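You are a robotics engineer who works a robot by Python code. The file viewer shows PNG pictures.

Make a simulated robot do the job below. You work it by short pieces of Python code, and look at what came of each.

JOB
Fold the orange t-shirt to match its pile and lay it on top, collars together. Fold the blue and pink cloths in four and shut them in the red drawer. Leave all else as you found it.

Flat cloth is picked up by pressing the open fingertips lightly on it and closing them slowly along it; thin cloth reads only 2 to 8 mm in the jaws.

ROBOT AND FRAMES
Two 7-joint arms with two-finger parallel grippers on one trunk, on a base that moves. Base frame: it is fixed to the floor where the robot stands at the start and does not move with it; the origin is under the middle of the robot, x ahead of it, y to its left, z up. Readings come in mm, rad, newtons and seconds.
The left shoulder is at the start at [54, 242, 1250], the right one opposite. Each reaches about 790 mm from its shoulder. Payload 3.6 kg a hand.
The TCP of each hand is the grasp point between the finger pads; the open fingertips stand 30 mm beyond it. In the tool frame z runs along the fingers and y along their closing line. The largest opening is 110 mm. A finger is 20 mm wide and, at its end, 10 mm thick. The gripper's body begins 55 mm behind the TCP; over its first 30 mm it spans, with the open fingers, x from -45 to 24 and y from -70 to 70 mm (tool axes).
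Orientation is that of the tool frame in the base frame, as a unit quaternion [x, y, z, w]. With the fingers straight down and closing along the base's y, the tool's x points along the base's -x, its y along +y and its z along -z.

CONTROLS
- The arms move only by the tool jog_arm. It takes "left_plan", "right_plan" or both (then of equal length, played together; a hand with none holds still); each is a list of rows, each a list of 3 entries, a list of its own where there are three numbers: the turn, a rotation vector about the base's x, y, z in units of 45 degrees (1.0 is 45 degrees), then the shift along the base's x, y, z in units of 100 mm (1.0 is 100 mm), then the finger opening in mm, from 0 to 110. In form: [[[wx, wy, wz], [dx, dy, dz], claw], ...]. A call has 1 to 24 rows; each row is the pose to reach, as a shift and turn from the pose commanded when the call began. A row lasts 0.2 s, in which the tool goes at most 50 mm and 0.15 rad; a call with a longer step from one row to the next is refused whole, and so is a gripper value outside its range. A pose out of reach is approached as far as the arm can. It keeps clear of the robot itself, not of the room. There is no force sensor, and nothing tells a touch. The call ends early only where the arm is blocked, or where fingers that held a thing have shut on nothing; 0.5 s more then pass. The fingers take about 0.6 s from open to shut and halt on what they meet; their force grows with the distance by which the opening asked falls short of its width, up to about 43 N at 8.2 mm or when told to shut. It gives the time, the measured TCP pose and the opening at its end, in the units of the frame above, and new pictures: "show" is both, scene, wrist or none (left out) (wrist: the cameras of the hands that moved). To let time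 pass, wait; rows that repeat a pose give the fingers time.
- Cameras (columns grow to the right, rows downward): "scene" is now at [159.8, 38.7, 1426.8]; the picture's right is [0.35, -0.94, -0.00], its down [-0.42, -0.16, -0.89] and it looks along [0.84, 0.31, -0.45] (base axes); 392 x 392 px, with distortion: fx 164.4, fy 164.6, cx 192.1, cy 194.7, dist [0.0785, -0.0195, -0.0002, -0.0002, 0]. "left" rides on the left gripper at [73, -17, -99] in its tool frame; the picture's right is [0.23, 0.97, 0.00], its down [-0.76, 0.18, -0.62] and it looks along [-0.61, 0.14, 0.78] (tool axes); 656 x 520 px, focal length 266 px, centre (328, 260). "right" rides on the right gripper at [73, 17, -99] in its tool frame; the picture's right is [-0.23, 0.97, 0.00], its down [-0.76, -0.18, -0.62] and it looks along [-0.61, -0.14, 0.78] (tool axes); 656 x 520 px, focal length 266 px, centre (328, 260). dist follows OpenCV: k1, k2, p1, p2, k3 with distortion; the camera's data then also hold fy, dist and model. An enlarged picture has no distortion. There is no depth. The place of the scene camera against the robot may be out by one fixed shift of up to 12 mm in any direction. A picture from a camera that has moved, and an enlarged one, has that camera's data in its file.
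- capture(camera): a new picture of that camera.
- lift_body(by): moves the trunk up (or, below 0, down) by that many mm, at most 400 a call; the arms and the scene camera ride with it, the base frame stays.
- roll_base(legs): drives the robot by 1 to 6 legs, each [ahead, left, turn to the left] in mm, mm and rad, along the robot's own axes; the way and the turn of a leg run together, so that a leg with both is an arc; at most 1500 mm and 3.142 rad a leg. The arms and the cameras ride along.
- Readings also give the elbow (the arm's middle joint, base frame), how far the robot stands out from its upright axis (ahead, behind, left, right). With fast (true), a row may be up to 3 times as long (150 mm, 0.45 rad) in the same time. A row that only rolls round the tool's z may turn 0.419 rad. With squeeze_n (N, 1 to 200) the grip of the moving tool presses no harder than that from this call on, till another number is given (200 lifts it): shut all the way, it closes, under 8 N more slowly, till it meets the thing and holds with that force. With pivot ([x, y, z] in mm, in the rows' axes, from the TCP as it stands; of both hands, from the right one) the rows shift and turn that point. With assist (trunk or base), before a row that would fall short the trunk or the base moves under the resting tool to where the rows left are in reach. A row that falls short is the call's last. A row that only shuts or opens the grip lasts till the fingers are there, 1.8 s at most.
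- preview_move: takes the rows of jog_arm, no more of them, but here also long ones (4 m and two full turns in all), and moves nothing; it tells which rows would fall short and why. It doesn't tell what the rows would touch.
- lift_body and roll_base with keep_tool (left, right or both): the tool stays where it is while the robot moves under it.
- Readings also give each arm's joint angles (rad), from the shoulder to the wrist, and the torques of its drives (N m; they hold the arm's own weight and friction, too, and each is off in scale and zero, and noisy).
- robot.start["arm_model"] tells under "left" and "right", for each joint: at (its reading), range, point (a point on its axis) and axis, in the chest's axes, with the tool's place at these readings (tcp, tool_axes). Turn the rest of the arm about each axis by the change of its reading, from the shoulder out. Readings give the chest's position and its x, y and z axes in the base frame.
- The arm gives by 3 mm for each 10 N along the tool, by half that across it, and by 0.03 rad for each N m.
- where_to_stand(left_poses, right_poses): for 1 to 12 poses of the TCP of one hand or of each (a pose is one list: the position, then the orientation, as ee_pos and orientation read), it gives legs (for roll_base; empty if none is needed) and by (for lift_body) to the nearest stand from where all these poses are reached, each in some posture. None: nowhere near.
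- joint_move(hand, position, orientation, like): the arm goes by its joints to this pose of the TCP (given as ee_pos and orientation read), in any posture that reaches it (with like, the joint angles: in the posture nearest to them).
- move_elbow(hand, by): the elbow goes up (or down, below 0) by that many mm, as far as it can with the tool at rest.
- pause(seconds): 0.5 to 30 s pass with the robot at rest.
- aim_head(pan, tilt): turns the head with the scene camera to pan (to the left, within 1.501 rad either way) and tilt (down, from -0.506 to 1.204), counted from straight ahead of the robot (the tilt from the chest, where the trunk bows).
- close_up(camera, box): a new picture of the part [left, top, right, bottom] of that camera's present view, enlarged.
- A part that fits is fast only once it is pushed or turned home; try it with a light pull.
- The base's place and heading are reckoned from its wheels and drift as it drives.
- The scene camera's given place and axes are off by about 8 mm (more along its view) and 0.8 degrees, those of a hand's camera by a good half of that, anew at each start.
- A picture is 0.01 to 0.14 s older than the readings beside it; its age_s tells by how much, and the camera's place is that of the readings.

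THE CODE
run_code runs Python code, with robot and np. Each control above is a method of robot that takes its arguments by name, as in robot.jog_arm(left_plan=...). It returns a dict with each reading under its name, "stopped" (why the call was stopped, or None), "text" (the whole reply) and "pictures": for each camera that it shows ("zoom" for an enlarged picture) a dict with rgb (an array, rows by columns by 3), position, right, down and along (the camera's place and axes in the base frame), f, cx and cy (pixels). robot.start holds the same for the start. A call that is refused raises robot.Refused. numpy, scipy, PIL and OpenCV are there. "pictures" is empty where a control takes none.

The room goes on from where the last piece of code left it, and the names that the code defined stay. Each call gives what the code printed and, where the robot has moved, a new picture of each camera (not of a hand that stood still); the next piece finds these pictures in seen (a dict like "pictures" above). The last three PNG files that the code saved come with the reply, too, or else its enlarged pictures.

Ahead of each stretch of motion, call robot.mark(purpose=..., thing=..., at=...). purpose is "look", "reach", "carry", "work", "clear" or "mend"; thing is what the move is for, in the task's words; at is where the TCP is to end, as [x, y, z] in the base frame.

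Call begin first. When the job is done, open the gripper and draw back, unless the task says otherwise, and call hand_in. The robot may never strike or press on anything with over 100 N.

Request:
begin()

```text
The code runs in /workdir/runs/start0.
t: 0.0
left_ee_pos: [443.4, 271.3, 930.3]
left_orientation: [-0.001, 1.0, -0.001, -0.001]
left_width: 109.9
left_joint angles: [1.33, 0.944, -1.55, 1.838, 1.81, -1.653, 1.415]
left_joint torques: [14.62, 1.89, 7.19, 0.09, -0.06, -0.03, -0.07]
left_elbow: [249.2, 476.9, 1182.0]
right_ee_pos: [443.2, -171.6, 928.1]
right_orientation: [-0.003, 1.0, 0.002, 0.002]
right_width: 109.9
right_joint angles: [1.559, 0.67, -1.857, 1.817, -2.176, 1.48, -2.388]
right_joint torques: [14.12, 0.3, 7.52, 0.28, 0.08, 0.01, 0.0]
right_elbow: [314.2, -414.0, 1214.2]
trunk travel left (down, up): [-365.0, 398.0]
robot x, y, heading: [0.5, -0.9, -0.004]
stands out: [500.0, 270.0, 540.0, 480.0]
chest position: [34.9, 0.1, 1251.6]
chest axes: [[0.9954, 0.0, -0.096], [0.0, 1.0, 0.0], [0.096, 0.0, 0.9954]]
head pan, tilt: [0.353, 0.466]
at 0 s; pictures: scene, right, left
```

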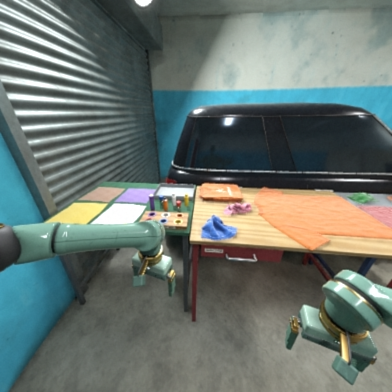

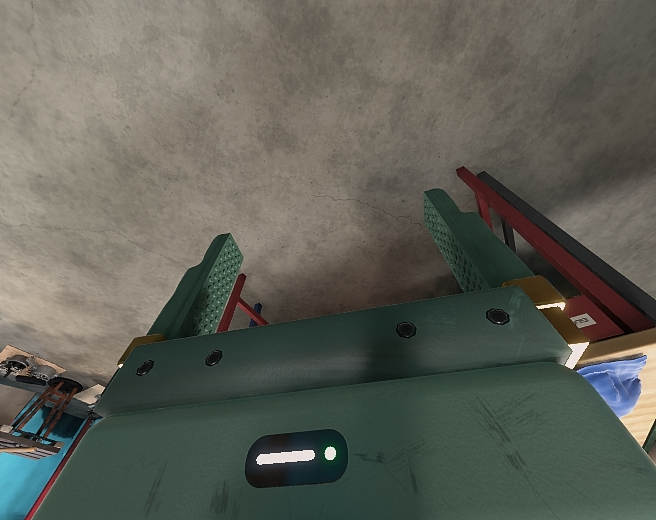

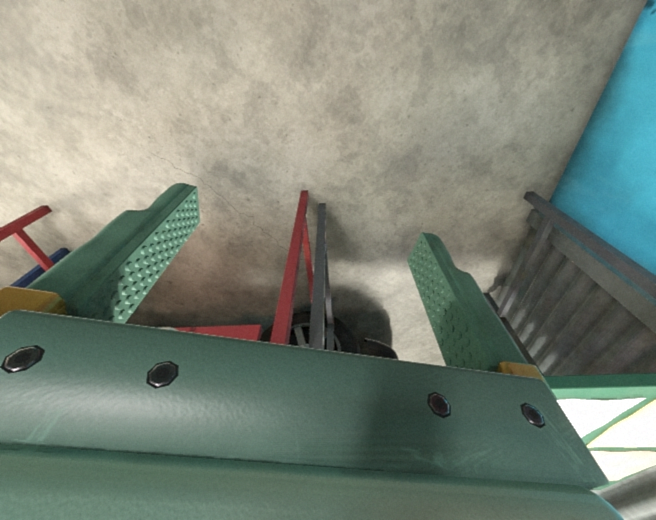

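```python
print(robot.start.keys())
print(robot.start['text'])
for k,v in robot.start['pictures'].items():
    print(k,{a:(b if a!='rgb' else b.shape) for a,b in v.items()})
print(robot.start['arm_model'])
r=robot.close_up(camera='scene',box=[185,160,290,265])
print(r['text'])
r=robot.close_up(camera='scene',box=[245,145,392,292])
print({a:(b if a!='rgb' else b.shape) for a,b in r['pictures']['zoom'].items()})
```

```text
dict_keys(['stopped', 'text', 't', 'left_ee_pos', 'left_orientation', 'left_width', 'left_joint angles', 'left_joint torques', 'left_elbow', 'right_ee_pos', 'right_orientation', 'right_width', 'right_joint angles', 'right_joint torques', 'right_elbow', 'trunk travel left (down, up)', 'robot x, y, heading', 'stands out', 'chest position', 'chest axes', 'head pan, tilt', 'pictures', 'arm_model'])
t: 0.0
left_ee_pos: [443.4, 271.3, 930.3]
left_orientation: [-0.001, 1.0, -0.001, -0.001]
left_width: 109.9
left_joint angles: [1.33, 0.944, -1.55, 1.838, 1.81, -1.653, 1.415]
left_joint torques: [14.62, 1.89, 7.19, 0.09, -0.06, -0.03, -0.07]
left_elbow: [249.2, 476.9, 1182.0]
right_ee_pos: [443.2, -171.6, 928.1]
right_orientation: [-0.003, 1.0, 0.002, 0.002]
right_width: 109.9
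right_joint angles: [1.559, 0.67, -1.857, 1.817, -2.176, 1.48, -2.388]
right_joint torques: [14.12, 0.3, 7.52, 0.28, 0.08, 0.01, 0.0]
right_elbow: [314.2, -414.0, 1214.2]
trunk travel left (down, up): [-365.0, 398.0]
robot x, y, heading: [0.5, -0.9, -0.004]
stands out: [500.0, 270.0, 540.0, 480.0]
chest position: [34.9, 0.1, 1251.6]
chest axes: [[0.9954, 0.0, -0.096], [0.0, 1.0, 0.0], [0.096, 0.0, 0.9954]]
head pan, tilt: [0.353, 0.466]
scene {'position': array([ 159.8,   38.7, 1426.8]), 'right': array([ 3.457e-01, -9.384e-01, -1.000e-04]), 'down': array([-0.4226, -0.1555, -0.8929]), 'along': array([ 0.8378,  0.3087, -0.4503]), 'f': 164.4, 'cx': 192.1, 'cy': 194.7, 'fy': 164.6, 'dist': array([ 0.0785, -0.0195, -0.0002, -0.0002,  0.    ]), 'model': 'radial', 'age_s': 0.05, 'rgb': (392, 392, 3)}
right {'position': array([ 370.7, -155.2, 1026.3]), 'right': array([0.2214, 0.9752, 0.0041]), 'down': array([ 0.7606, -0.1753,  0.625 ]), 'along': array([ 0.6103, -0.1353, -0.7806]), 'f': 266.1, 'cx': 328.0, 'cy': 260.0, 'age_s': 0.052, 'rgb': (520, 656, 3)}
left {'position': array([ 369.5,  254.2, 1029.3]), 'right': array([-0.2296,  0.9733, -0.0013]), 'down': array([0.7621, 0.1806, 0.6217]), 'along': array([ 0.6053,  0.1418, -0.7833]), 'f': 266.1, 'cx': 328.0, 'cy': 260.0, 'age_s': 0.034, 'rgb': (520, 656, 3)}
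{'left': {'at': [1.32977, 0.94492, -1.5502, 1.83731, 1.81043, -1.6523, 1.41459], 'range': [[-1.15192, 2.96706], [-0.40143, 2.56563], [-2.56563, 2.56563], [0.03491, 2.51327], [-2.86234, 2.86234], [-2.86234, 2.86234], [-3.00197, 3.00197]], 'point': [[19.3, 173.6, 0.2], [19.3, 241.6, 0.2], [72.6, 317.5, -12.8], [219.9, 477.4, -48.4], [298.6, 424.0, -65.6], [418.9, 271.5, -91.1], [424.1, 271.4, -145.9]], 'axis': [[0.0, -1.0, 0.0], [0.2383, 0.0, 0.9712], [-0.5689, -0.8105, 0.1395], [-0.2221, -0.012, -0.975], [-0.614, 0.7785, 0.1303], [-0.8986, -0.1361, 0.4171], [-0.0948, 0.0016, 0.9955]], 'slides': [False, False, False, False, False, False, False], 'tcp': [436.9, 271.2, -280.3], 'tool_axes': [[-0.9955, -0.0026, -0.0947], [-0.0024, 1.0, -0.0019], [0.0948, -0.0016, -0.9955]]}, 'right': {'at': [1.5591, 0.67056, -1.8572, 1.81741, -2.17643, 1.47969, -2.38778], 'range': [[-1.15192, 2.96706], [-0.40143, 2.56563], [-2.56563, 2.56563], [0.03491, 2.51327], [-2.86234, 2.86234], [-2.86234, 2.86234], [-3.00197, 3.00197]], 'point': [[19.4, -173.7, 0.2], [19.4, -241.8, 0.2], [92.7, -299.9, -0.6], [281.1, -413.7, -11.0], [342.8, -344.8, -38.9], [417.9, -172.3, -93.4], [423.4, -172.1, -148.1]], 'axis': [[0.0, -1.0, 0.0], [-0.0111, 0.0, -0.9999], [0.7834, -0.6214, -0.0088], [0.1863, 0.2213, 0.9572], [0.3836, 0.8806, -0.2783], [-0.5439, 0.6296, -0.5548], [0.0996, 0.0037, -0.995]], 'slides': [False, False, False, False, False, False, False], 'tcp': [436.9, -171.6, -282.5], 'tool_axes': [[-0.995, -0.006, -0.0996], [-0.0064, 1.0, 0.0031], [0.0996, 0.0037, -0.995]]}}
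3.77 times; it has an f, cx and cy of its own
{'position': array([ 159.8,   38.7, 1426.8]), 'right': array([ 3.457e-01, -9.384e-01, -1.000e-04]), 'down': array([-0.4226, -0.1555, -0.8929]), 'along': array([ 0.8378,  0.3087, -0.4503]), 'f': 449.7, 'cx': -124.0, 'cy': 133.7, 'age_s': 0.05, 'rgb': (392, 392, 3)}
at 0 s; pictures: 002_zoom.png, 003_zoom.png
```

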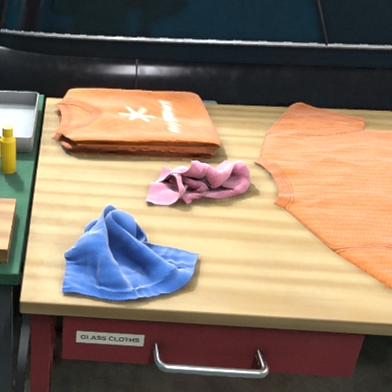

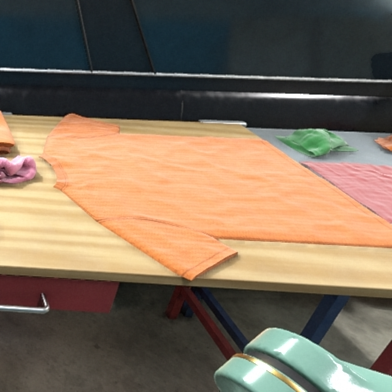

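```python
import cv2, pickle
from PIL import Image
S0=robot.start['pictures']['scene']
robot.mark(purpose='look',thing='table with the orange t-shirt',at=[443,-172,928])
r=robot.aim_head(pan=-0.2,tilt=0.55)
print(r['text'])
S1=r['pictures']['scene']
print({a:(b if a!='rgb' else b.shape) for a,b in S1.items()})
Z=robot.close_up(camera='scene',box=[90,110,330,350])['pictures']['zoom']
```

```text
t: 1.4
left_ee_pos: [443.4, 271.3, 930.4]
left_orientation: [-0.002, 1.0, -0.001, -0.001]
left_width: 109.9
left_joint angles: [1.33, 0.944, -1.55, 1.838, 1.81, -1.653, 1.415]
left_joint torques: [15.16, 1.38, 7.15, 0.12, -0.06, -0.05, -0.05]
left_elbow: [249.2, 476.9, 1182.0]
right_ee_pos: [443.2, -171.5, 928.1]
right_orientation: [-0.003, 1.0, 0.002, 0.002]
right_width: 109.9
right_joint angles: [1.559, 0.67, -1.857, 1.817, -2.176, 1.48, -2.388]
right_joint torques: [14.33, -0.14, 7.9, 0.51, 0.03, 0.0, 0.11]
right_elbow: [314.2, -414.0, 1214.2]
trunk travel left (down, up): [-365.0, 398.0]
robot x, y, heading: [0.5, -0.9, -0.004]
stands out: [500.0, 270.0, 540.0, 480.0]
chest position: [34.9, 0.1, 1251.6]
chest axes: [[0.9954, 0.0, -0.096], [0.0, 1.0, 0.0], [0.096, 0.0, 0.9954]]
head pan, tilt: [-0.201, 0.548]
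{'position': array([ 161.9,  -21.7, 1417.8]), 'right': array([-1.997e-01, -9.798e-01,  1.000e-04]), 'down': array([-0.511 ,  0.104 , -0.8533]), 'along': array([ 0.836 , -0.1705, -0.5215]), 'f': 164.4, 'cx': 192.1, 'cy': 194.7, 'fy': 164.6, 'dist': array([ 0.0785, -0.0195, -0.0002, -0.0002,  0.    ]), 'model': 'radial', 'age_s': 0.027, 'rgb': (392, 392, 3)}
at 1 s; pictures: scene, 005_zoom.png
```

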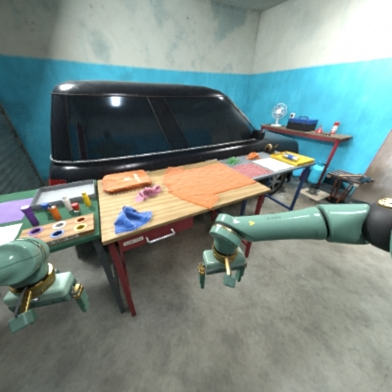

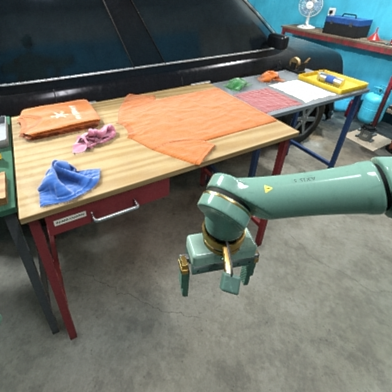

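```python
from scipy.spatial.transform import Rotation as R
def Kd(p):
    K=np.array([[p['f'],0,p['cx']],[0,p.get('fy',p['f']),p['cy']],[0,0,1.]])
    d=np.array(p['dist'],float) if 'dist' in p else np.zeros(5)
    return K,d
def ray(p,u,v):
    K,d=Kd(p)
    x,y=cv2.undistortPointsIter(np.array([[[u,v]]],float),K,d,None,None,(3,100,1e-9))[0,0]
    w=x*np.array(p['right'])+y*np.array(p['down'])+np.array(p['along'])
    return np.array(p['position'],float),w/np.linalg.norm(w)
def onz(p,u,v,z):
    o,w=ray(p,u,v); return o+w*(z-o[2])/w[2]
def onplane(p,u,v,p0,n):
    o,w=ray(p,u,v); return o+w*np.dot(np.array(p0)-o,n)/np.dot(w,n)
def proj(p,X):
    X=np.atleast_2d(np.array(X,float))-np.array(p['position'])
    c=np.stack([X@p['right'],X@p['down'],X@p['along']],1)
    K,d=Kd(p)
    return cv2.projectPoints(c.reshape(-1,1,3),np.zeros(3),np.zeros(3),K,d)[0].reshape(-1,2)
def tri(*obs):
    A=np.zeros((3,3));b=np.zeros(3);rs=[]
    for p,u,v in obs:
        o,w=ray(p,u,v);M=np.eye(3)-np.outer(w,w);A+=M;b+=M@o;rs.append((o,M))
    X=np.linalg.solve(A,b)
    return X,[round(float(np.linalg.norm(M@(X-o))),1) for o,M in rs]
def save(img,name,s=1):
    im=Image.fromarray(np.asarray(img).astype(np.uint8))
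    if s!=1: im=im.resize((int(im.width*s),int(im.height*s)),Image.BICUBIC)
    im.save(name)
def ortho(p,z,xr,yr,s=1.0,grid=50,name=None):
    # top view: up = +x, left = +y
    xs=np.arange(xr[1],xr[0],-1/s); ys=np.arange(yr[1],yr[0],-1/s)
    Y,X=np.meshgrid(ys,xs)
    P=np.stack([X.ravel(),Y.ravel(),np.full(X.size,z)],1)
    Q=P-np.array(p['position'])
    c=np.stack([Q@p['right'],Q@p['down'],Q@p['along']],1)
    K,d=Kd(p)
    x=c[:,0]/c[:,2];y=c[:,1]/c[:,2];r2=x*x+y*y
    k=1+d[0]*r2+d[1]*r2**2+d[4]*r2**3
    xd=x*k+2*d[2]*x*y+d[3]*(r2+2*x*x); yd=y*k+d[2]*(r2+2*y*y)+2*d[3]*x*y
    u=K[0,0]*xd+K[0,2];v=K[1,1]*yd+K[1,2]
    bad=(c[:,2]<=1)|(r2>4)
    u[bad]=-10;v[bad]=-10
    img=cv2.remap(np.ascontiguousarray(p['rgb']),u.reshape(X.shape).astype(np.float32),v.reshape(X.shape).astype(np.float32),cv2.INTER_CUBIC)
    if grid:
        img=img.copy()
        ov=img.copy()
        for gx in range(int(np.ceil(xr[0]/grid))*grid,int(xr[1]),grid):
            r_=int((xr[1]-gx)*s); cv2.line(ov,(0,r_),(img.shape[1],r_),(255,255,255),1)
        for gy in range(int(np.ceil(yr[0]/grid))*grid,int(yr[1]),grid):
            c_=int((yr[1]-gy)*s); cv2.line(ov,(c_,0),(c_,img.shape[0]),(255,255,255),1)
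        img=cv2.addWeighted(img,0.72,ov,0.28,0)
        for gx in range(int(np.ceil(xr[0]/grid))*grid,int(xr[1]),grid):
            r_=int((xr[1]-gx)*s); cv2.putText(img,str(gx),(0,r_-2),0,0.38,(0,255,255),1)
        for gy in range(int(np.ceil(yr[0]/grid))*grid,int(yr[1]),grid):
            c_=int((yr[1]-gy)*s); cv2.putText(img,str(gy),(c_+1,10),0,0.38,(0,255,255),1)
    if name: save(img,name)
    return img
def zoom(cam,box):
    return robot.close_up(camera=cam,box=[int(b) for b in box])['pictures']['zoom']
Za=zoom('scene',[90,160,190,260]); Zb=zoom('scene',[180,130,280,230]);Zc=zoom('scene',[90,225,190,325])
save(Za['rgb'],'a.png',2);save(Zb['rgb'],'b.png',2);save(Zc['rgb'],'c.png',2)
```

```text
at 1 s; pictures: a.png, b.png, c.png
```

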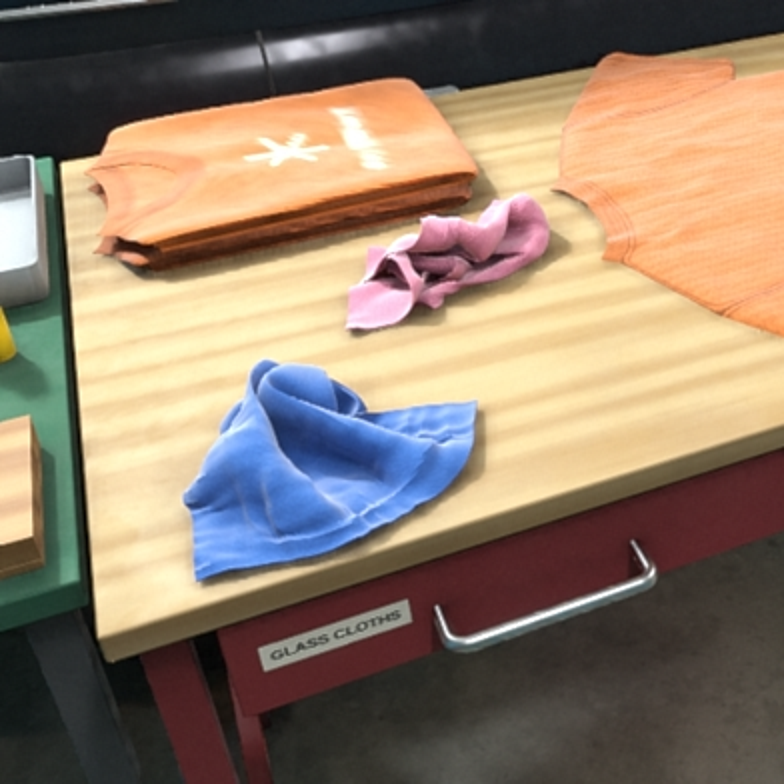

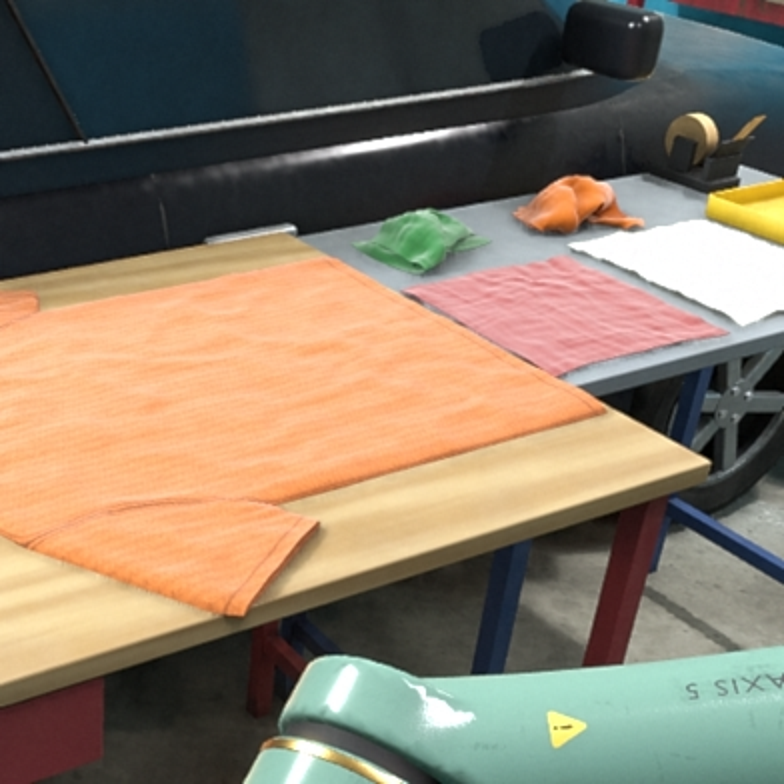

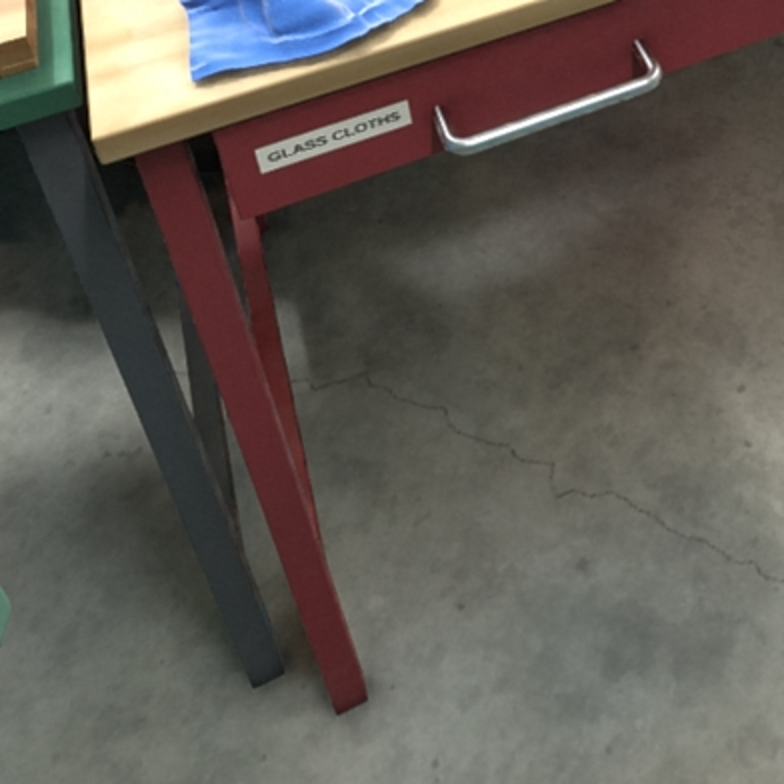

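```python
f1=onz(Zc,337/2,714/2,0);f2=onz(Zc,367/2,702/2,0);print(f1,f2)
# leg top
def vert(p,u,v,xy):
    o,w=ray(p,u,v);t=np.dot(np.array(xy[:2])-o[:2],w[:2])/np.dot(w[:2],w[:2]);return o+t*w
print(vert(Zc,136/2,157/2,f1),vert(Zc,187/2,141/2,f2))
PR=robot.start['pictures']['right'];PL=robot.start['pictures']['left']
print(onz(PR,457,171,0),onz(PL,303,191,0))
Zr=zoom('right',[540,270,656,440]);save(Zr['rgb'],'a.png',1.5);print(Zr['rgb'].shape)
for z in (700,750,800,850,900):
    print(z,onz(Za,98/2,641/2,z).round(),onz(Zb,709/2,460/2,z).round(),onz(Za,61/2,162/2,z).round(),onz(Zb,285/2,234/2,z).round())
```

```text
[840.18063207 287.09875183   0.        ] [844.98597366 260.01629799   0.        ]
[842.3262363  282.29630729 749.71892125] [848.38060512 251.48603526 751.49364934]
[852.06741086 256.3886785    0.        ] [837.35435732 258.04636477   0.        ]
(520, 656, 3)
700 [913. 338. 700.] [1272. -947.  700.] [1750.  574.  700.] [2072. -717.  700.]
750 [861. 313. 750.] [1195. -883.  750.] [1639.  532.  750.] [1939. -669.  750.]
800 [809. 288. 800.] [1118. -818.  800.] [1528.  491.  800.] [1806. -620.  800.]
850 [756. 263. 850.] [1040. -754.  850.] [1418.  449.  850.] [1673. -572.  850.]
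900 [704. 238. 900.] [ 963. -689.  900.] [1307.  408.  900.] [1540. -523.  900.]
at 1 s; pictures: a.png
```

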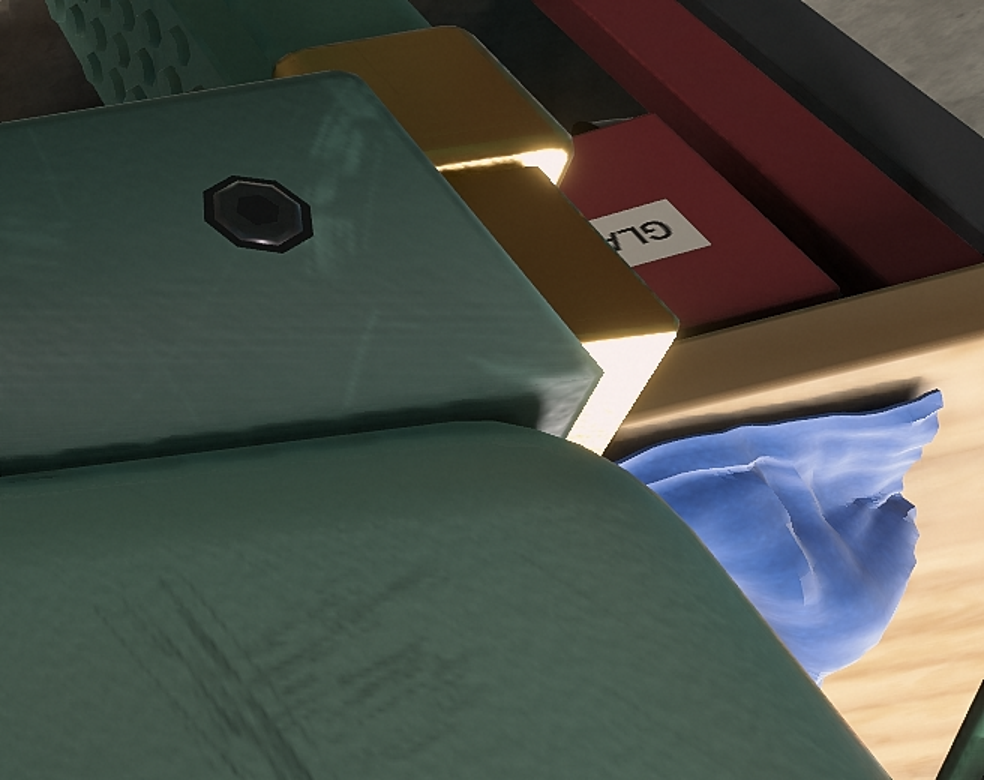

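```python
print(tri((Zr,941/1.5,391/1.5),(Za,197/2,580/2)))
print(tri((Zr,655/1.5,113/1.5),(Zc,241/2,218/2)))
print(tri((Zr,667/1.5,199/1.5),(Zc,262/2,173/2)))
print(tri((Zr,711/1.5,244/1.5),(Zc,255/2,149/2)))
Zw=zoom('scene',[90,130,290,270])
print(Zw['rgb'].shape)
ortho(Zw,790,(700,1900),(-950,600),s=0.65,grid=100,name='a.png')
```

```text
(array([840.79881276, 236.84592381, 804.4280334 ]), [4.9, 4.9])
(array([832.51848432, 231.24806814, 683.2301084 ]), [4.5, 4.5])
(array([834.72635995, 210.14720444, 721.31035051]), [3.8, 3.8])
(array([836.0323431 , 210.74132473, 742.34673732]), [4.3, 4.3])
(392, 392, 3)
at 1 s; pictures: a.png
```

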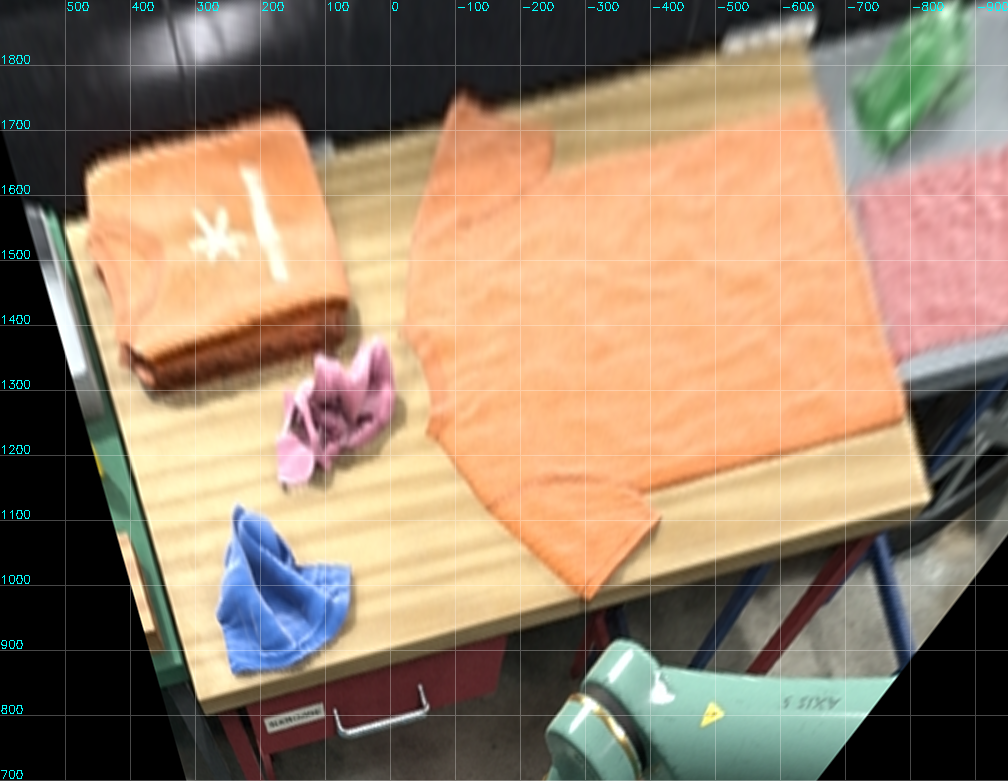

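```python
qd=[0,1,0,0]
for x in (600,700,800,900,1000,1100):
    r=robot.where_to_stand(left_poses=[[x,242,830]+qd])
    print(x,r['text'][:300])
for x in (650,750,850,950):
    r=robot.preview_move(left_plan=[[[0,0,0],[(x-443)/100,-0.3,-1.0],110]])
    print(x,r['text'])
```

```text
600 legs: []
by: -200.0
700 legs: [[150.0, 0.0, 0.0]]
by: -100.0
800 legs: [[150.0, 0.0, 0.0]]
by: -300.0
900 legs: [[300.0, 0.0, 0.0]]
by: -200.0
1000 legs: [[450.0, 0.0, 0.0]]
by: -100.0
1100 legs: [[450.0, 0.0, 0.0]]
by: -300.0
650 left hand would fall short: row 1 (row 1: the arm is stretched; short by 36.0 mm and 0.0 rad; the last pose is in reach with the trunk moved by -150.0 mm; with assist the robot looks for a place from which the rows are in reach)
750 left hand would fall short: row 1 (row 1: the arm is stretched; short by 132.0 mm and 0.0 rad; the last pose is in reach with the trunk moved by -250.0 mm; with assist the robot looks for a place from which the rows are in reach)
850 left hand would fall short: row 1 (row 1: the arm is stretched; short by 226.0 mm and 0.0 rad; no clear posture reaches the last pose from here; it does with the base 200.0 mm ahead and 0.0 to the left and the trunk moved by -150.0; with assist the robot looks for a place from which the rows are in reach)
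950 left hand would fall short: row 1 (row 1: the arm is stretched; short by 324.0 mm and 0.0 rad; no clear posture reaches the last pose from here; it does with the base 300.0 mm ahead and 0.0 to the left and the trunk moved by -150.0; with assist the robot looks for a place from which the rows are in reach)
at 1 s; pictures: scene
```

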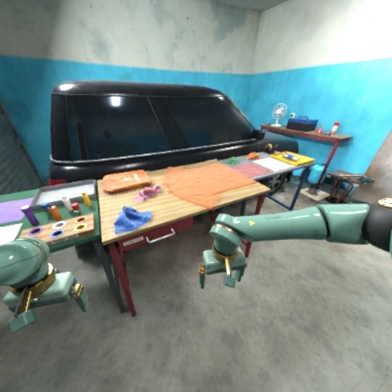

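```python
import re
for tilt in (0,20,35,50):
  for x in range(660,1001,30):
    r=robot.preview_move(left_plan=[[[0,-tilt/45,0],[(x-443)/100,-0.3,-1.0],110]])
    t=r['text']
    m=re.search(r'with the trunk moved by (-?[\d.]+) mm',t)
    print(tilt,x,'ok' if 'short' not in t else (m.group(1) if m else 'no'),end=' | ')
  print()
print(r.keys())
```

```text
0 660 -200.0 | 0 690 -250.0 | 0 720 -300.0 | 0 750 -250.0 | 0 780 -350.0 | 0 810 no | 0 840 no | 0 870 no | 0 900 no | 0 930 no | 0 960 no | 0 990 no | 
20 660 ok | 20 690 -100.0 | 20 720 -150.0 | 20 750 -250.0 | 20 780 -300.0 | 20 810 -250.0 | 20 840 -350.0 | 20 870 no | 20 900 no | 20 930 no | 20 960 no | 20 990 no | 
35 660 ok | 35 690 ok | 35 720 -100.0 | 35 750 -150.0 | 35 780 -200.0 | 35 810 -250.0 | 35 840 -350.0 | 35 870 -300.0 | 35 900 -350.0 | 35 930 no | 35 960 no | 35 990 no | 
50 660 ok | 50 690 ok | 50 720 ok | 50 750 -100.0 | 50 780 -150.0 | 50 810 -200.0 | 50 840 -250.0 | 50 870 -300.0 | 50 900 -300.0 | 50 930 -350.0 | 50 960 no | 50 990 no | 
dict_keys(['stopped', 'text', 'left hand would fall short', 'pictures'])
at 1 s; pictures: scene
```

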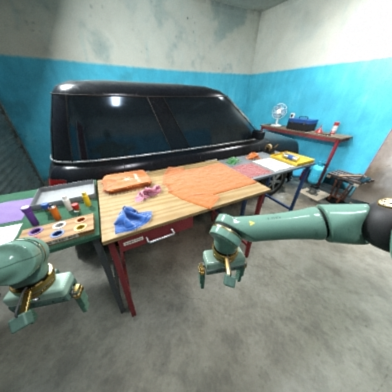

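```python
robot.mark(purpose='look',thing='room between the base and the table',at=[443,-172,928])
r=robot.aim_head(pan=0.0,tilt=1.2)
S2=r['pictures']['scene']
print({a:(b if a!='rgb' else b.shape) for a,b in S2.items()})
Z=zoom('scene',[96,200,296,392]);save(Z['rgb'],'a.png',2)
```

```text
{'position': array([ 118.9,    0. , 1359.3]), 'right': array([-1.e-04, -1.e+00,  0.e+00]), 'down': array([-0.9327,  0.    , -0.3607]), 'along': array([ 3.607e-01, -1.000e-04, -9.327e-01]), 'f': 164.4, 'cx': 192.1, 'cy': 194.7, 'fy': 164.6, 'dist': array([ 0.0785, -0.0195, -0.0002, -0.0002,  0.    ]), 'model': 'radial', 'age_s': 0.03, 'rgb': (392, 392, 3)}
at 3 s; pictures: scene, a.png
```

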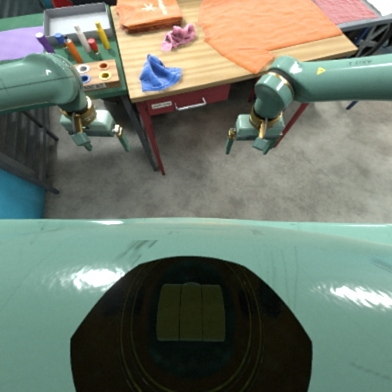

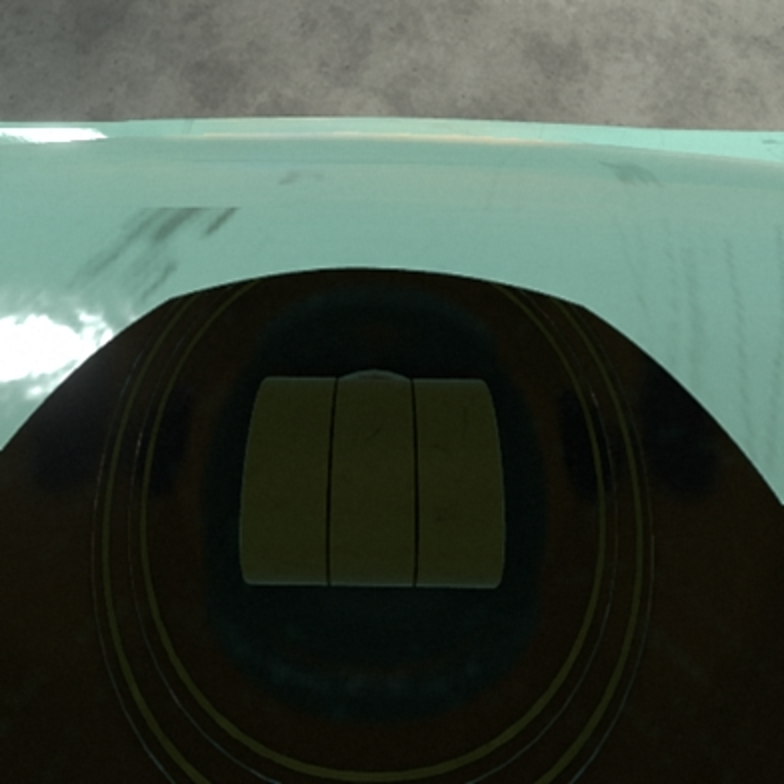

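```python
Zd=zoom('scene',[95,0,235,140]);Ze=zoom('scene',[240,0,380,140])
save(Zd['rgb'],'a.png',2);save(Ze['rgb'],'b.png',2)
A=onz(Za,98/2,641/2,800);B=onz(Zb,709/2,460/2,800)
psi=np.arctan2(B[0]-A[0],A[1]-B[1]);print(A,B,psi)
T0=A[:2].copy()
def t2b(u,v,z=None):
    c,s=np.cos(psi),np.sin(psi)
    p=T0+np.array([c*u-s*v,s*u+c*v])
    return p if z is None else np.array([p[0],p[1],z])
def b2t(p):
    c,s=np.cos(psi),np.sin(psi);d=np.array(p[:2])-T0
    o=[c*d[0]+s*d[1],-s*d[0]+c*d[1]]
    return np.array(o+list(p[2:3]))
def tpic(p):
    c,s=np.cos(psi),np.sin(psi);M=np.array([[c,s,0],[-s,c,0],[0,0,1]])
    q=dict(p);q['position']=b2t(p['position'])
    for k in('right','down','along'):q[k]=M@np.array(p[k])
    return q
ortho(tpic(Zw),800,(-100,850),(-1250,100),s=0.8,grid=100,name='c.png');
```

```text
[808.754968   288.19154043 800.        ] [1117.70167152 -818.18640868  800.        ] 0.2723052627075708
at 3 s; pictures: a.png, b.png, c.png
```

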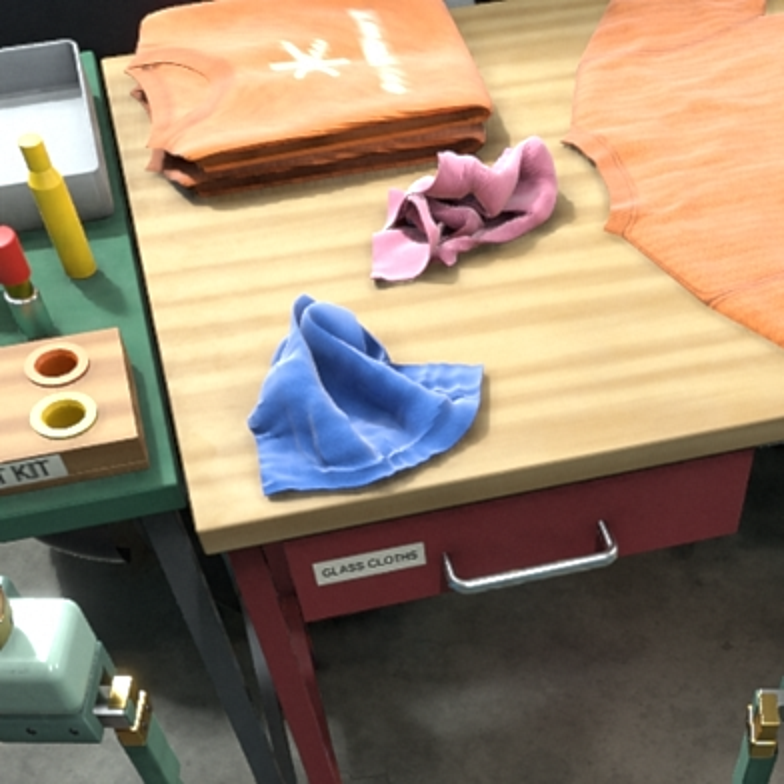

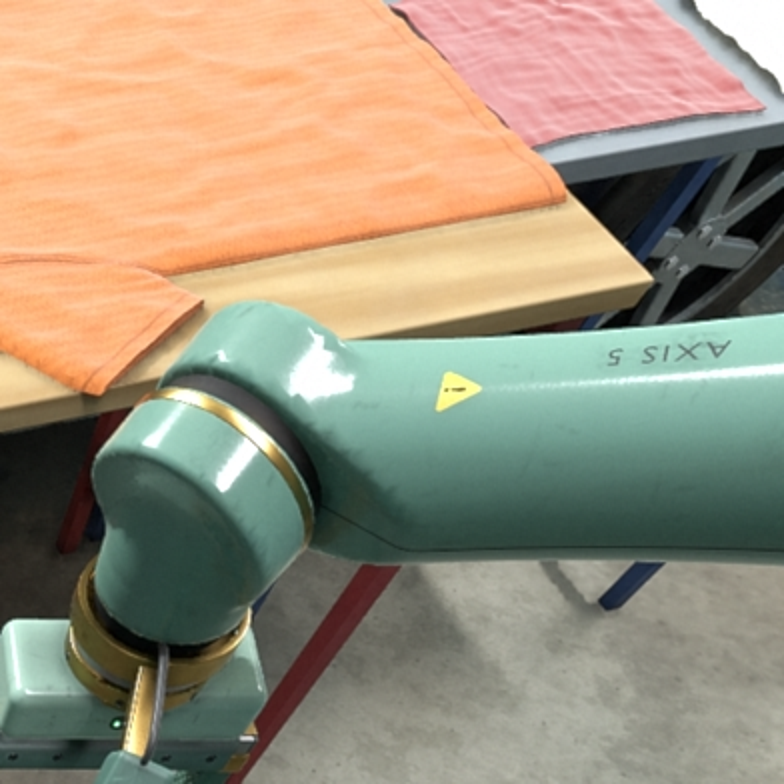

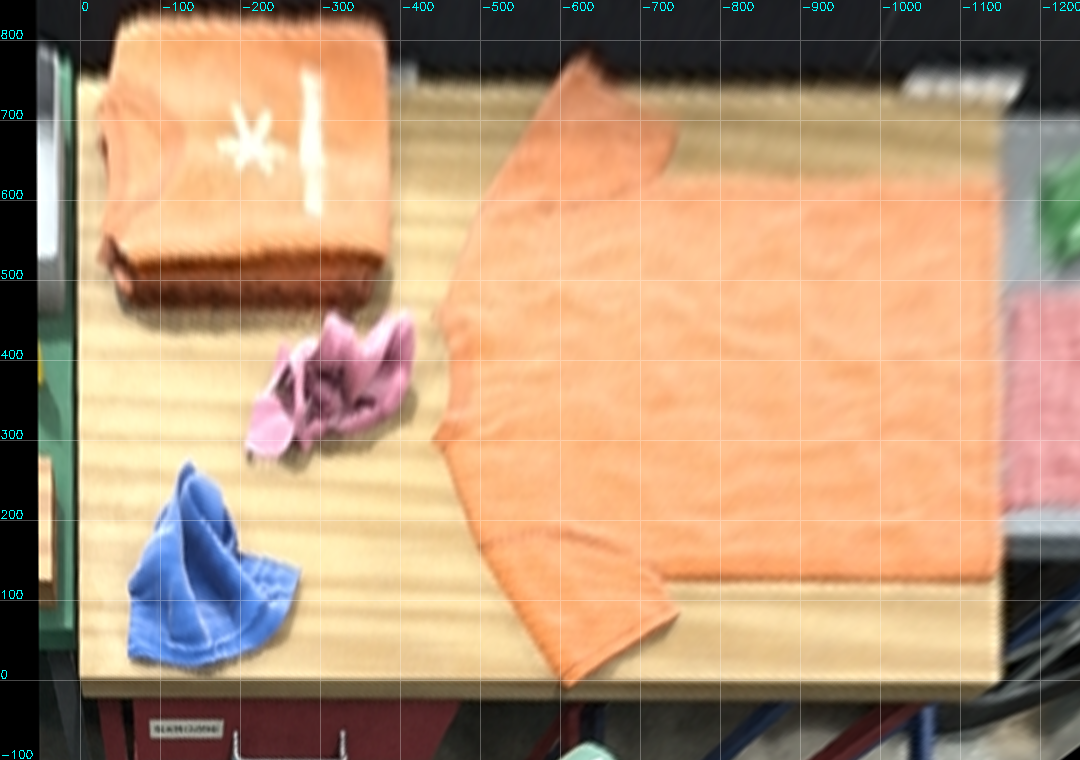

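```python
ST={}
def upd(r):
    for k,v in r.items():
        if k not in('pictures','text'): ST[k]=v
    return r
def brief(r):
    print('t',r.get('t'),'stopped',r.get('stopped'))
    for h in('left','right'):
        print(h,'tcp(t)',b2t(r[h+'_ee_pos']).round(1),'w',r[h+'_width'],'elbow(t)',b2t(r[h+'_elbow']).round(),'q',r[h+'_joint angles'])
    x,y,th=r['robot x, y, heading']
    print('base(t)',b2t([x,y]).round(1),round(th-psi,3),'chest(t)',b2t(r['chest position']).round(),'pitch',round(float(np.arcsin(-r['chest axes'][0][2])),3),r['trunk travel left (down, up)'],r['stands out'])
    for k in r:
        if 'short' in k: print(k,r[k])
def leg_to(u,v,dth=0):
    x,y,th=ST['robot x, y, heading']
    d=t2b(u,v)-np.array([x,y]);a=psi+dth-th
    m=th+a/2
    k=1 if abs(a)<1e-6 else (a/2)/np.sin(a/2)
    return [float(k*(np.cos(m)*d[0]+np.sin(m)*d[1])),float(k*(-np.sin(m)*d[0]+np.cos(m)*d[1])),float(a)]
upd(r)
L=leg_to(-400,-820);print(L)
robot.mark(purpose='reach',thing='orange t-shirt',at=t2b(43,-550,930).tolist())
upd(robot.aim_head(pan=0,tilt=0.72))
r=upd(robot.roll_base(legs=[L]));brief(r)
S3=r['pictures']['scene']
```

```text
[558.169141163952, -691.0793246994821, 0.27630526270757083]
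t 11.4 stopped None
left tcp(t) [  43.8 -539.7  930.1] w 109.9 elbow(t) [-152. -335. 1182.] q [1.33, 0.944, -1.55, 1.836, 1.812, -1.653, 1.414]
right tcp(t) [  46.7 -982.5  928.2] w 109.9 elbow(t) [  -81. -1225.  1214.] q [1.559, 0.67, -1.857, 1.817, -2.176, 1.48, -2.388]
base(t) [-396.  -817.1] 0.011 chest(t) [-363. -814. 1252.] pitch 0.096 [-365.0, 398.0] [500.0, 310.0, 540.0, 480.0]
at 11 s; pictures: scene, right, left
```

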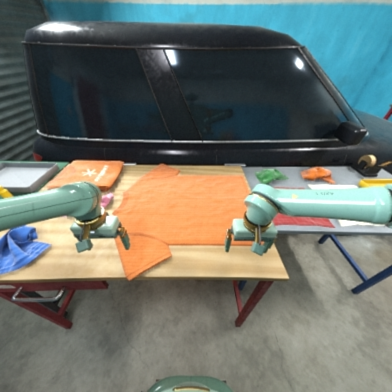

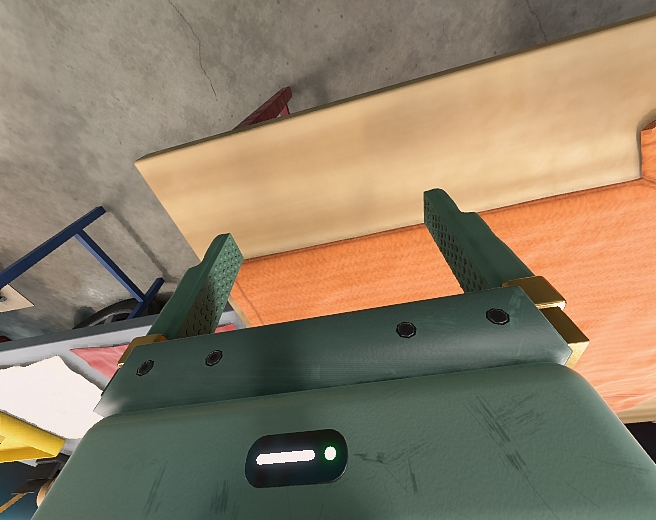

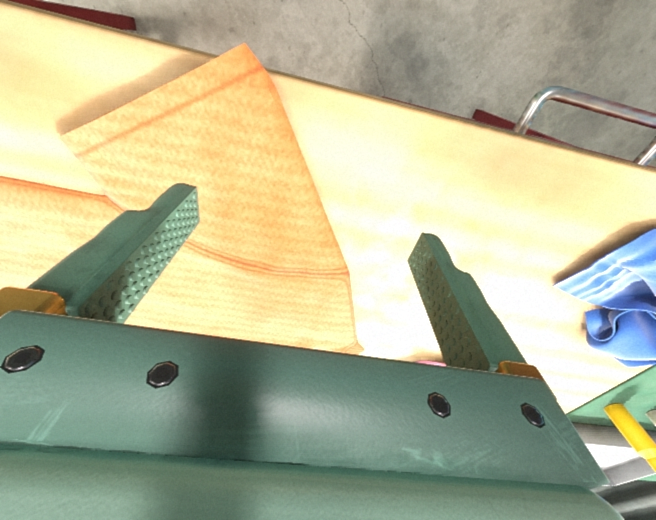

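```python
PR=seen['right'];PL=seen['left']
Z1=zoom('scene',[95,145,305,300]);print(Z1['rgb'].shape)
Z2=zoom('scene',[100,215,190,305]);Z3=zoom('scene',[210,210,300,300]);Z4=zoom('scene',[140,300,240,392])
save(np.hstack([Z2['rgb'],Z3['rgb']]),'a.png',1.5);save(Z4['rgb'],'b.png',1.5)
ortho(tpic(Z1),800,(-100,850),(-1250,-200),s=0.9,grid=100,name='c.png');
```

```text
(392, 392, 3)
at 11 s; pictures: a.png, b.png, c.png
```

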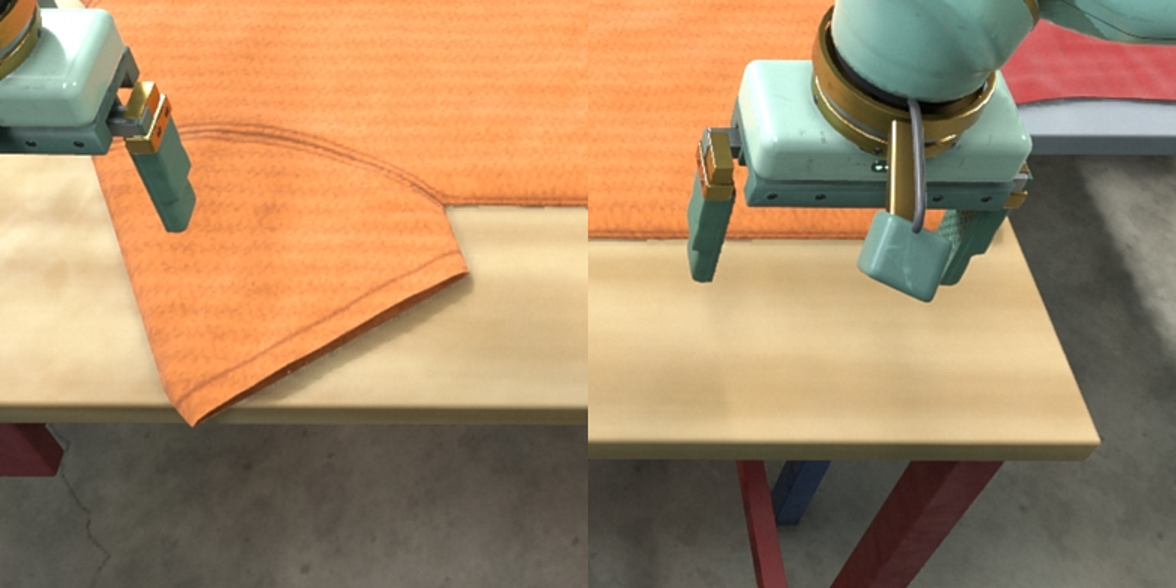

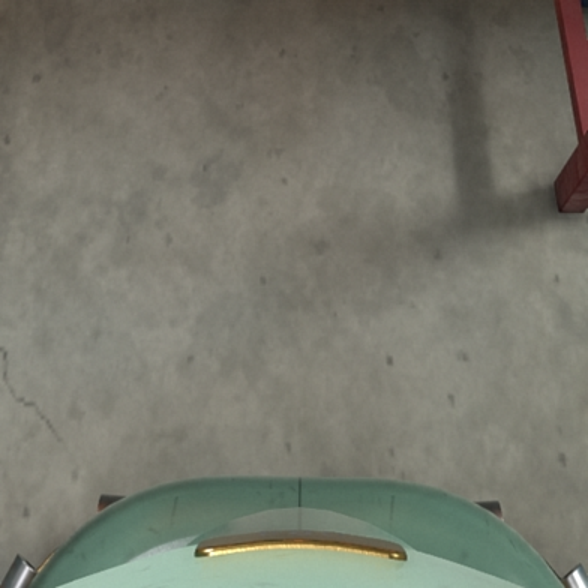

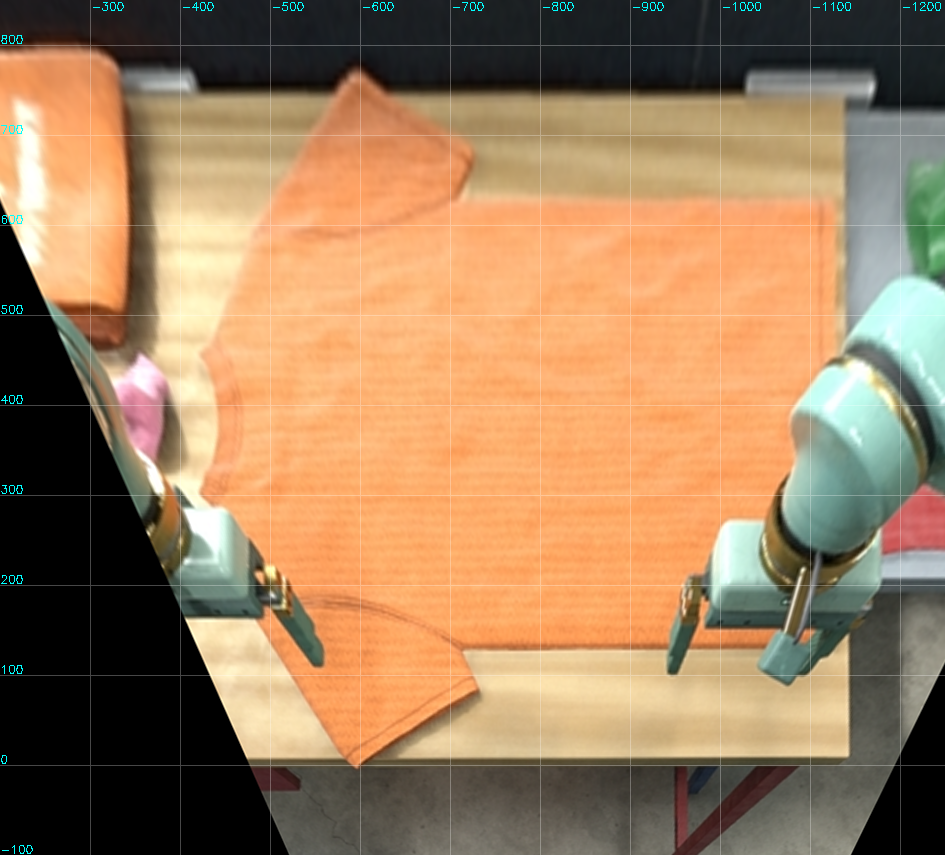

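```python
def T(x): return b2t(x[0]).round(1),x[1]
print(T(tri((PL,245,44),(Z2,194/1.5,427/1.5))))
print(T(tri((PL,60,133),(Z2,468/1.5,272/1.5))))
print(T(tri((PL,106,196),(Z2,446/1.5,207/1.5))))
print(T(tri((PR,641,178),(Z2,446/1.5,207/1.5))))
print(T(tri((PR,641,178),(PL,106,196))))
print(T(tri((PR,135,163),(Z3,(1099-588)/1.5,442/1.5))))
for z in (200,300,400,700,1000,1200): print(z,b2t(onz(Z4,200,478/1.5,z)).round()-[-396,-817,0],b2t(onz(Z4,100/1.5,497/1.5,z)).round()-[-396,-817,0],b2t(onz(Z4,200,535/1.5,z)).round()-[-396,-817,0])
print('leg foot',b2t(onz(Z4,560/1.5,212/1.5,0)))
# fingertip check in the scene camera
def toolpt(r,h,p):
    return np.array(r[h+'_ee_pos'])+R.from_quat(r[h+'_orientation']).apply(p)
print(proj(Z2,[toolpt(ST,'left',[10,-55,30]),toolpt(ST,'left',[10,-65,30])])*1.5)
print(proj(Z3,[toolpt(ST,'right',[10,55,30]),toolpt(ST,'right',[10,65,30])])*1.5+[588,0])
print(proj(PL,[toolpt(ST,'left',[10,-55,30]),toolpt(ST,'left',[-10,-55,30]),toolpt(ST,'left',[10,55,30]),toolpt(ST,'left',[-10,55,30])]))
print(proj(PR,[toolpt(ST,'right',[10,-55,30]),toolpt(ST,'right',[-10,-55,30]),toolpt(ST,'right',[10,55,30]),toolpt(ST,'right',[-10,55,30])]))
Z5=zoom('scene',[120,240,180,300]);Z6=zoom('left',[30,20,290,226])
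save(Z5['rgb'],'a.png',2);save(Z6['rgb'],'b.png',1.5)
```

```text
(array([ -18. , -606.6,  828.2]), [2.9, 2.9])
(array([  66.6, -735.8,  822.3]), [4.3, 4.3])
(array([ 112.7, -718.4,  818. ]), [2.0, 2.0])
(array([ 123.8, -715.3,  799.7]), [2.1, 2.1])
(array([ 116.4, -725.3,  807.9]), [0.4, 0.4])
(array([   16. , -1151.5,   785.1]), [0.8, 0.8])
200 [209.   9. 200.] [197. 174. 200.] [177.   9. 200.]
300 [204.   9. 300.] [193. 160. 300.] [175.   8. 300.]
400 [200.   8. 400.] [190. 146. 400.] [173.   8. 400.]
700 [186.   7. 700.] [179. 103. 700.] [167.   7. 700.]
1000 [ 172.    6. 1000.] [ 168.   61. 1000.] [ 162.    6. 1000.]
1200 [ 163.    5. 1200.] [ 161.   33. 1200.] [ 158.    5. 1200.]
leg foot [   32.95932467 -1098.93527681     0.        ]
[[160.30311376 260.39594532]
 [180.70310195 260.35012589]]
[[709.7125595  295.84568979]
 [689.25586    295.91060299]]
[[225.33375907 183.93392026]
 [225.55404086 217.94439093]
 [426.32480123 226.79455868]
 [411.45615473 254.31592409]]
[[227.47462508 224.14574671]
 [242.62282489 252.12731701]
 [430.56807989 180.80136017]
 [430.31821259 215.43913319]]
at 11 s; pictures: a.png, b.png
```

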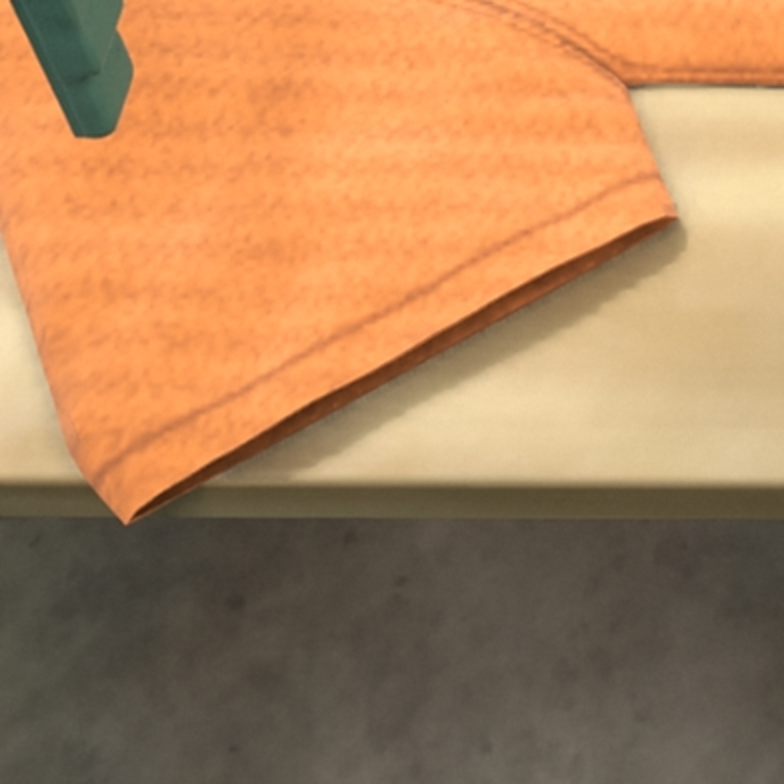

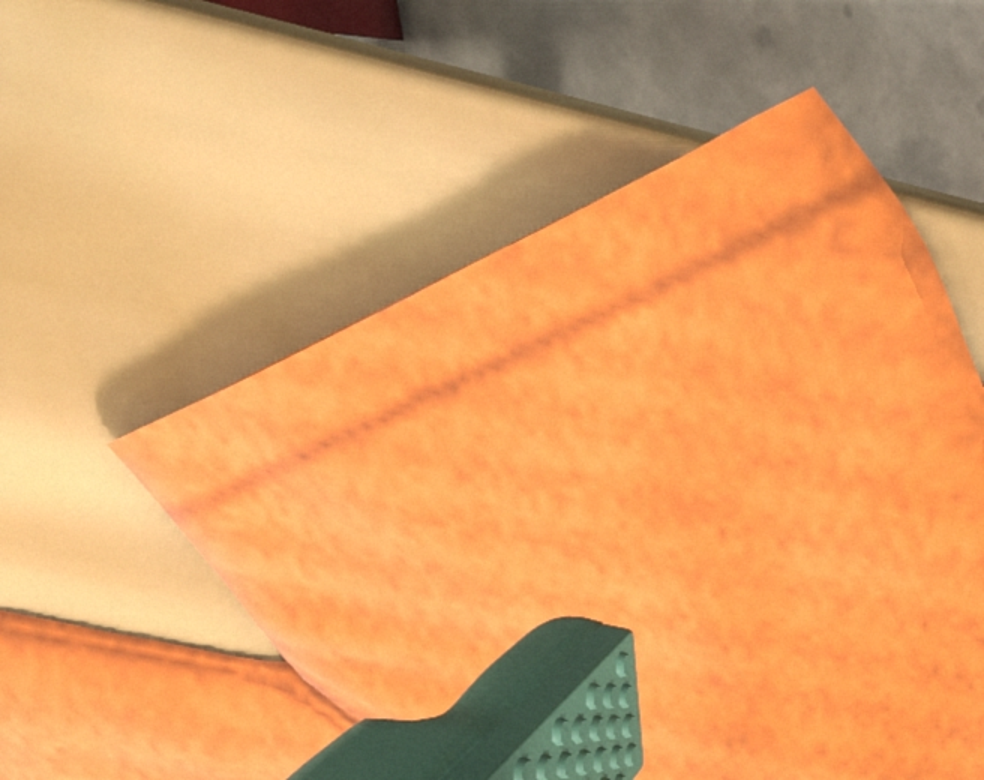

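```python
def gridimg(z,box,step=10):
    # draw original-pixel ticks on an enlarged picture
    return z['rgb']
F={}
F['La']=zoom('left',[150,170,232,235]);F['Lb']=zoom('left',[390,215,472,280])
F['Ra']=zoom('right',[190,215,272,280]);F['Rb']=zoom('right',[400,175,482,240])
for k in F: print(k,F[k]['rgb'].shape,F[k]['f'],F[k]['cx'],F[k]['cy'])
save(np.hstack([F['La']['rgb'],F['Lb']['rgb']]),'a.png');save(np.hstack([F['Ra']['rgb'],F['Rb']['rgb']]),'b.png')
F['SL']=zoom('scene',[105,215,145,255]);F['SR']=zoom('scene',[215,215,275,275])
save(np.hstack([F['SL']['rgb'],F['SR']['rgb']]),'c.png',1.5)
ST3=dict(ST)
```

```text
La (520, 656, 3) 2128.8 1424.0 720.0
Lb (520, 656, 3) 2128.8 -496.0 360.0
Ra (520, 656, 3) 2128.8 1104.0 360.0
Rb (520, 656, 3) 2128.8 -576.0 680.0
at 11 s; pictures: a.png, b.png, c.png
```

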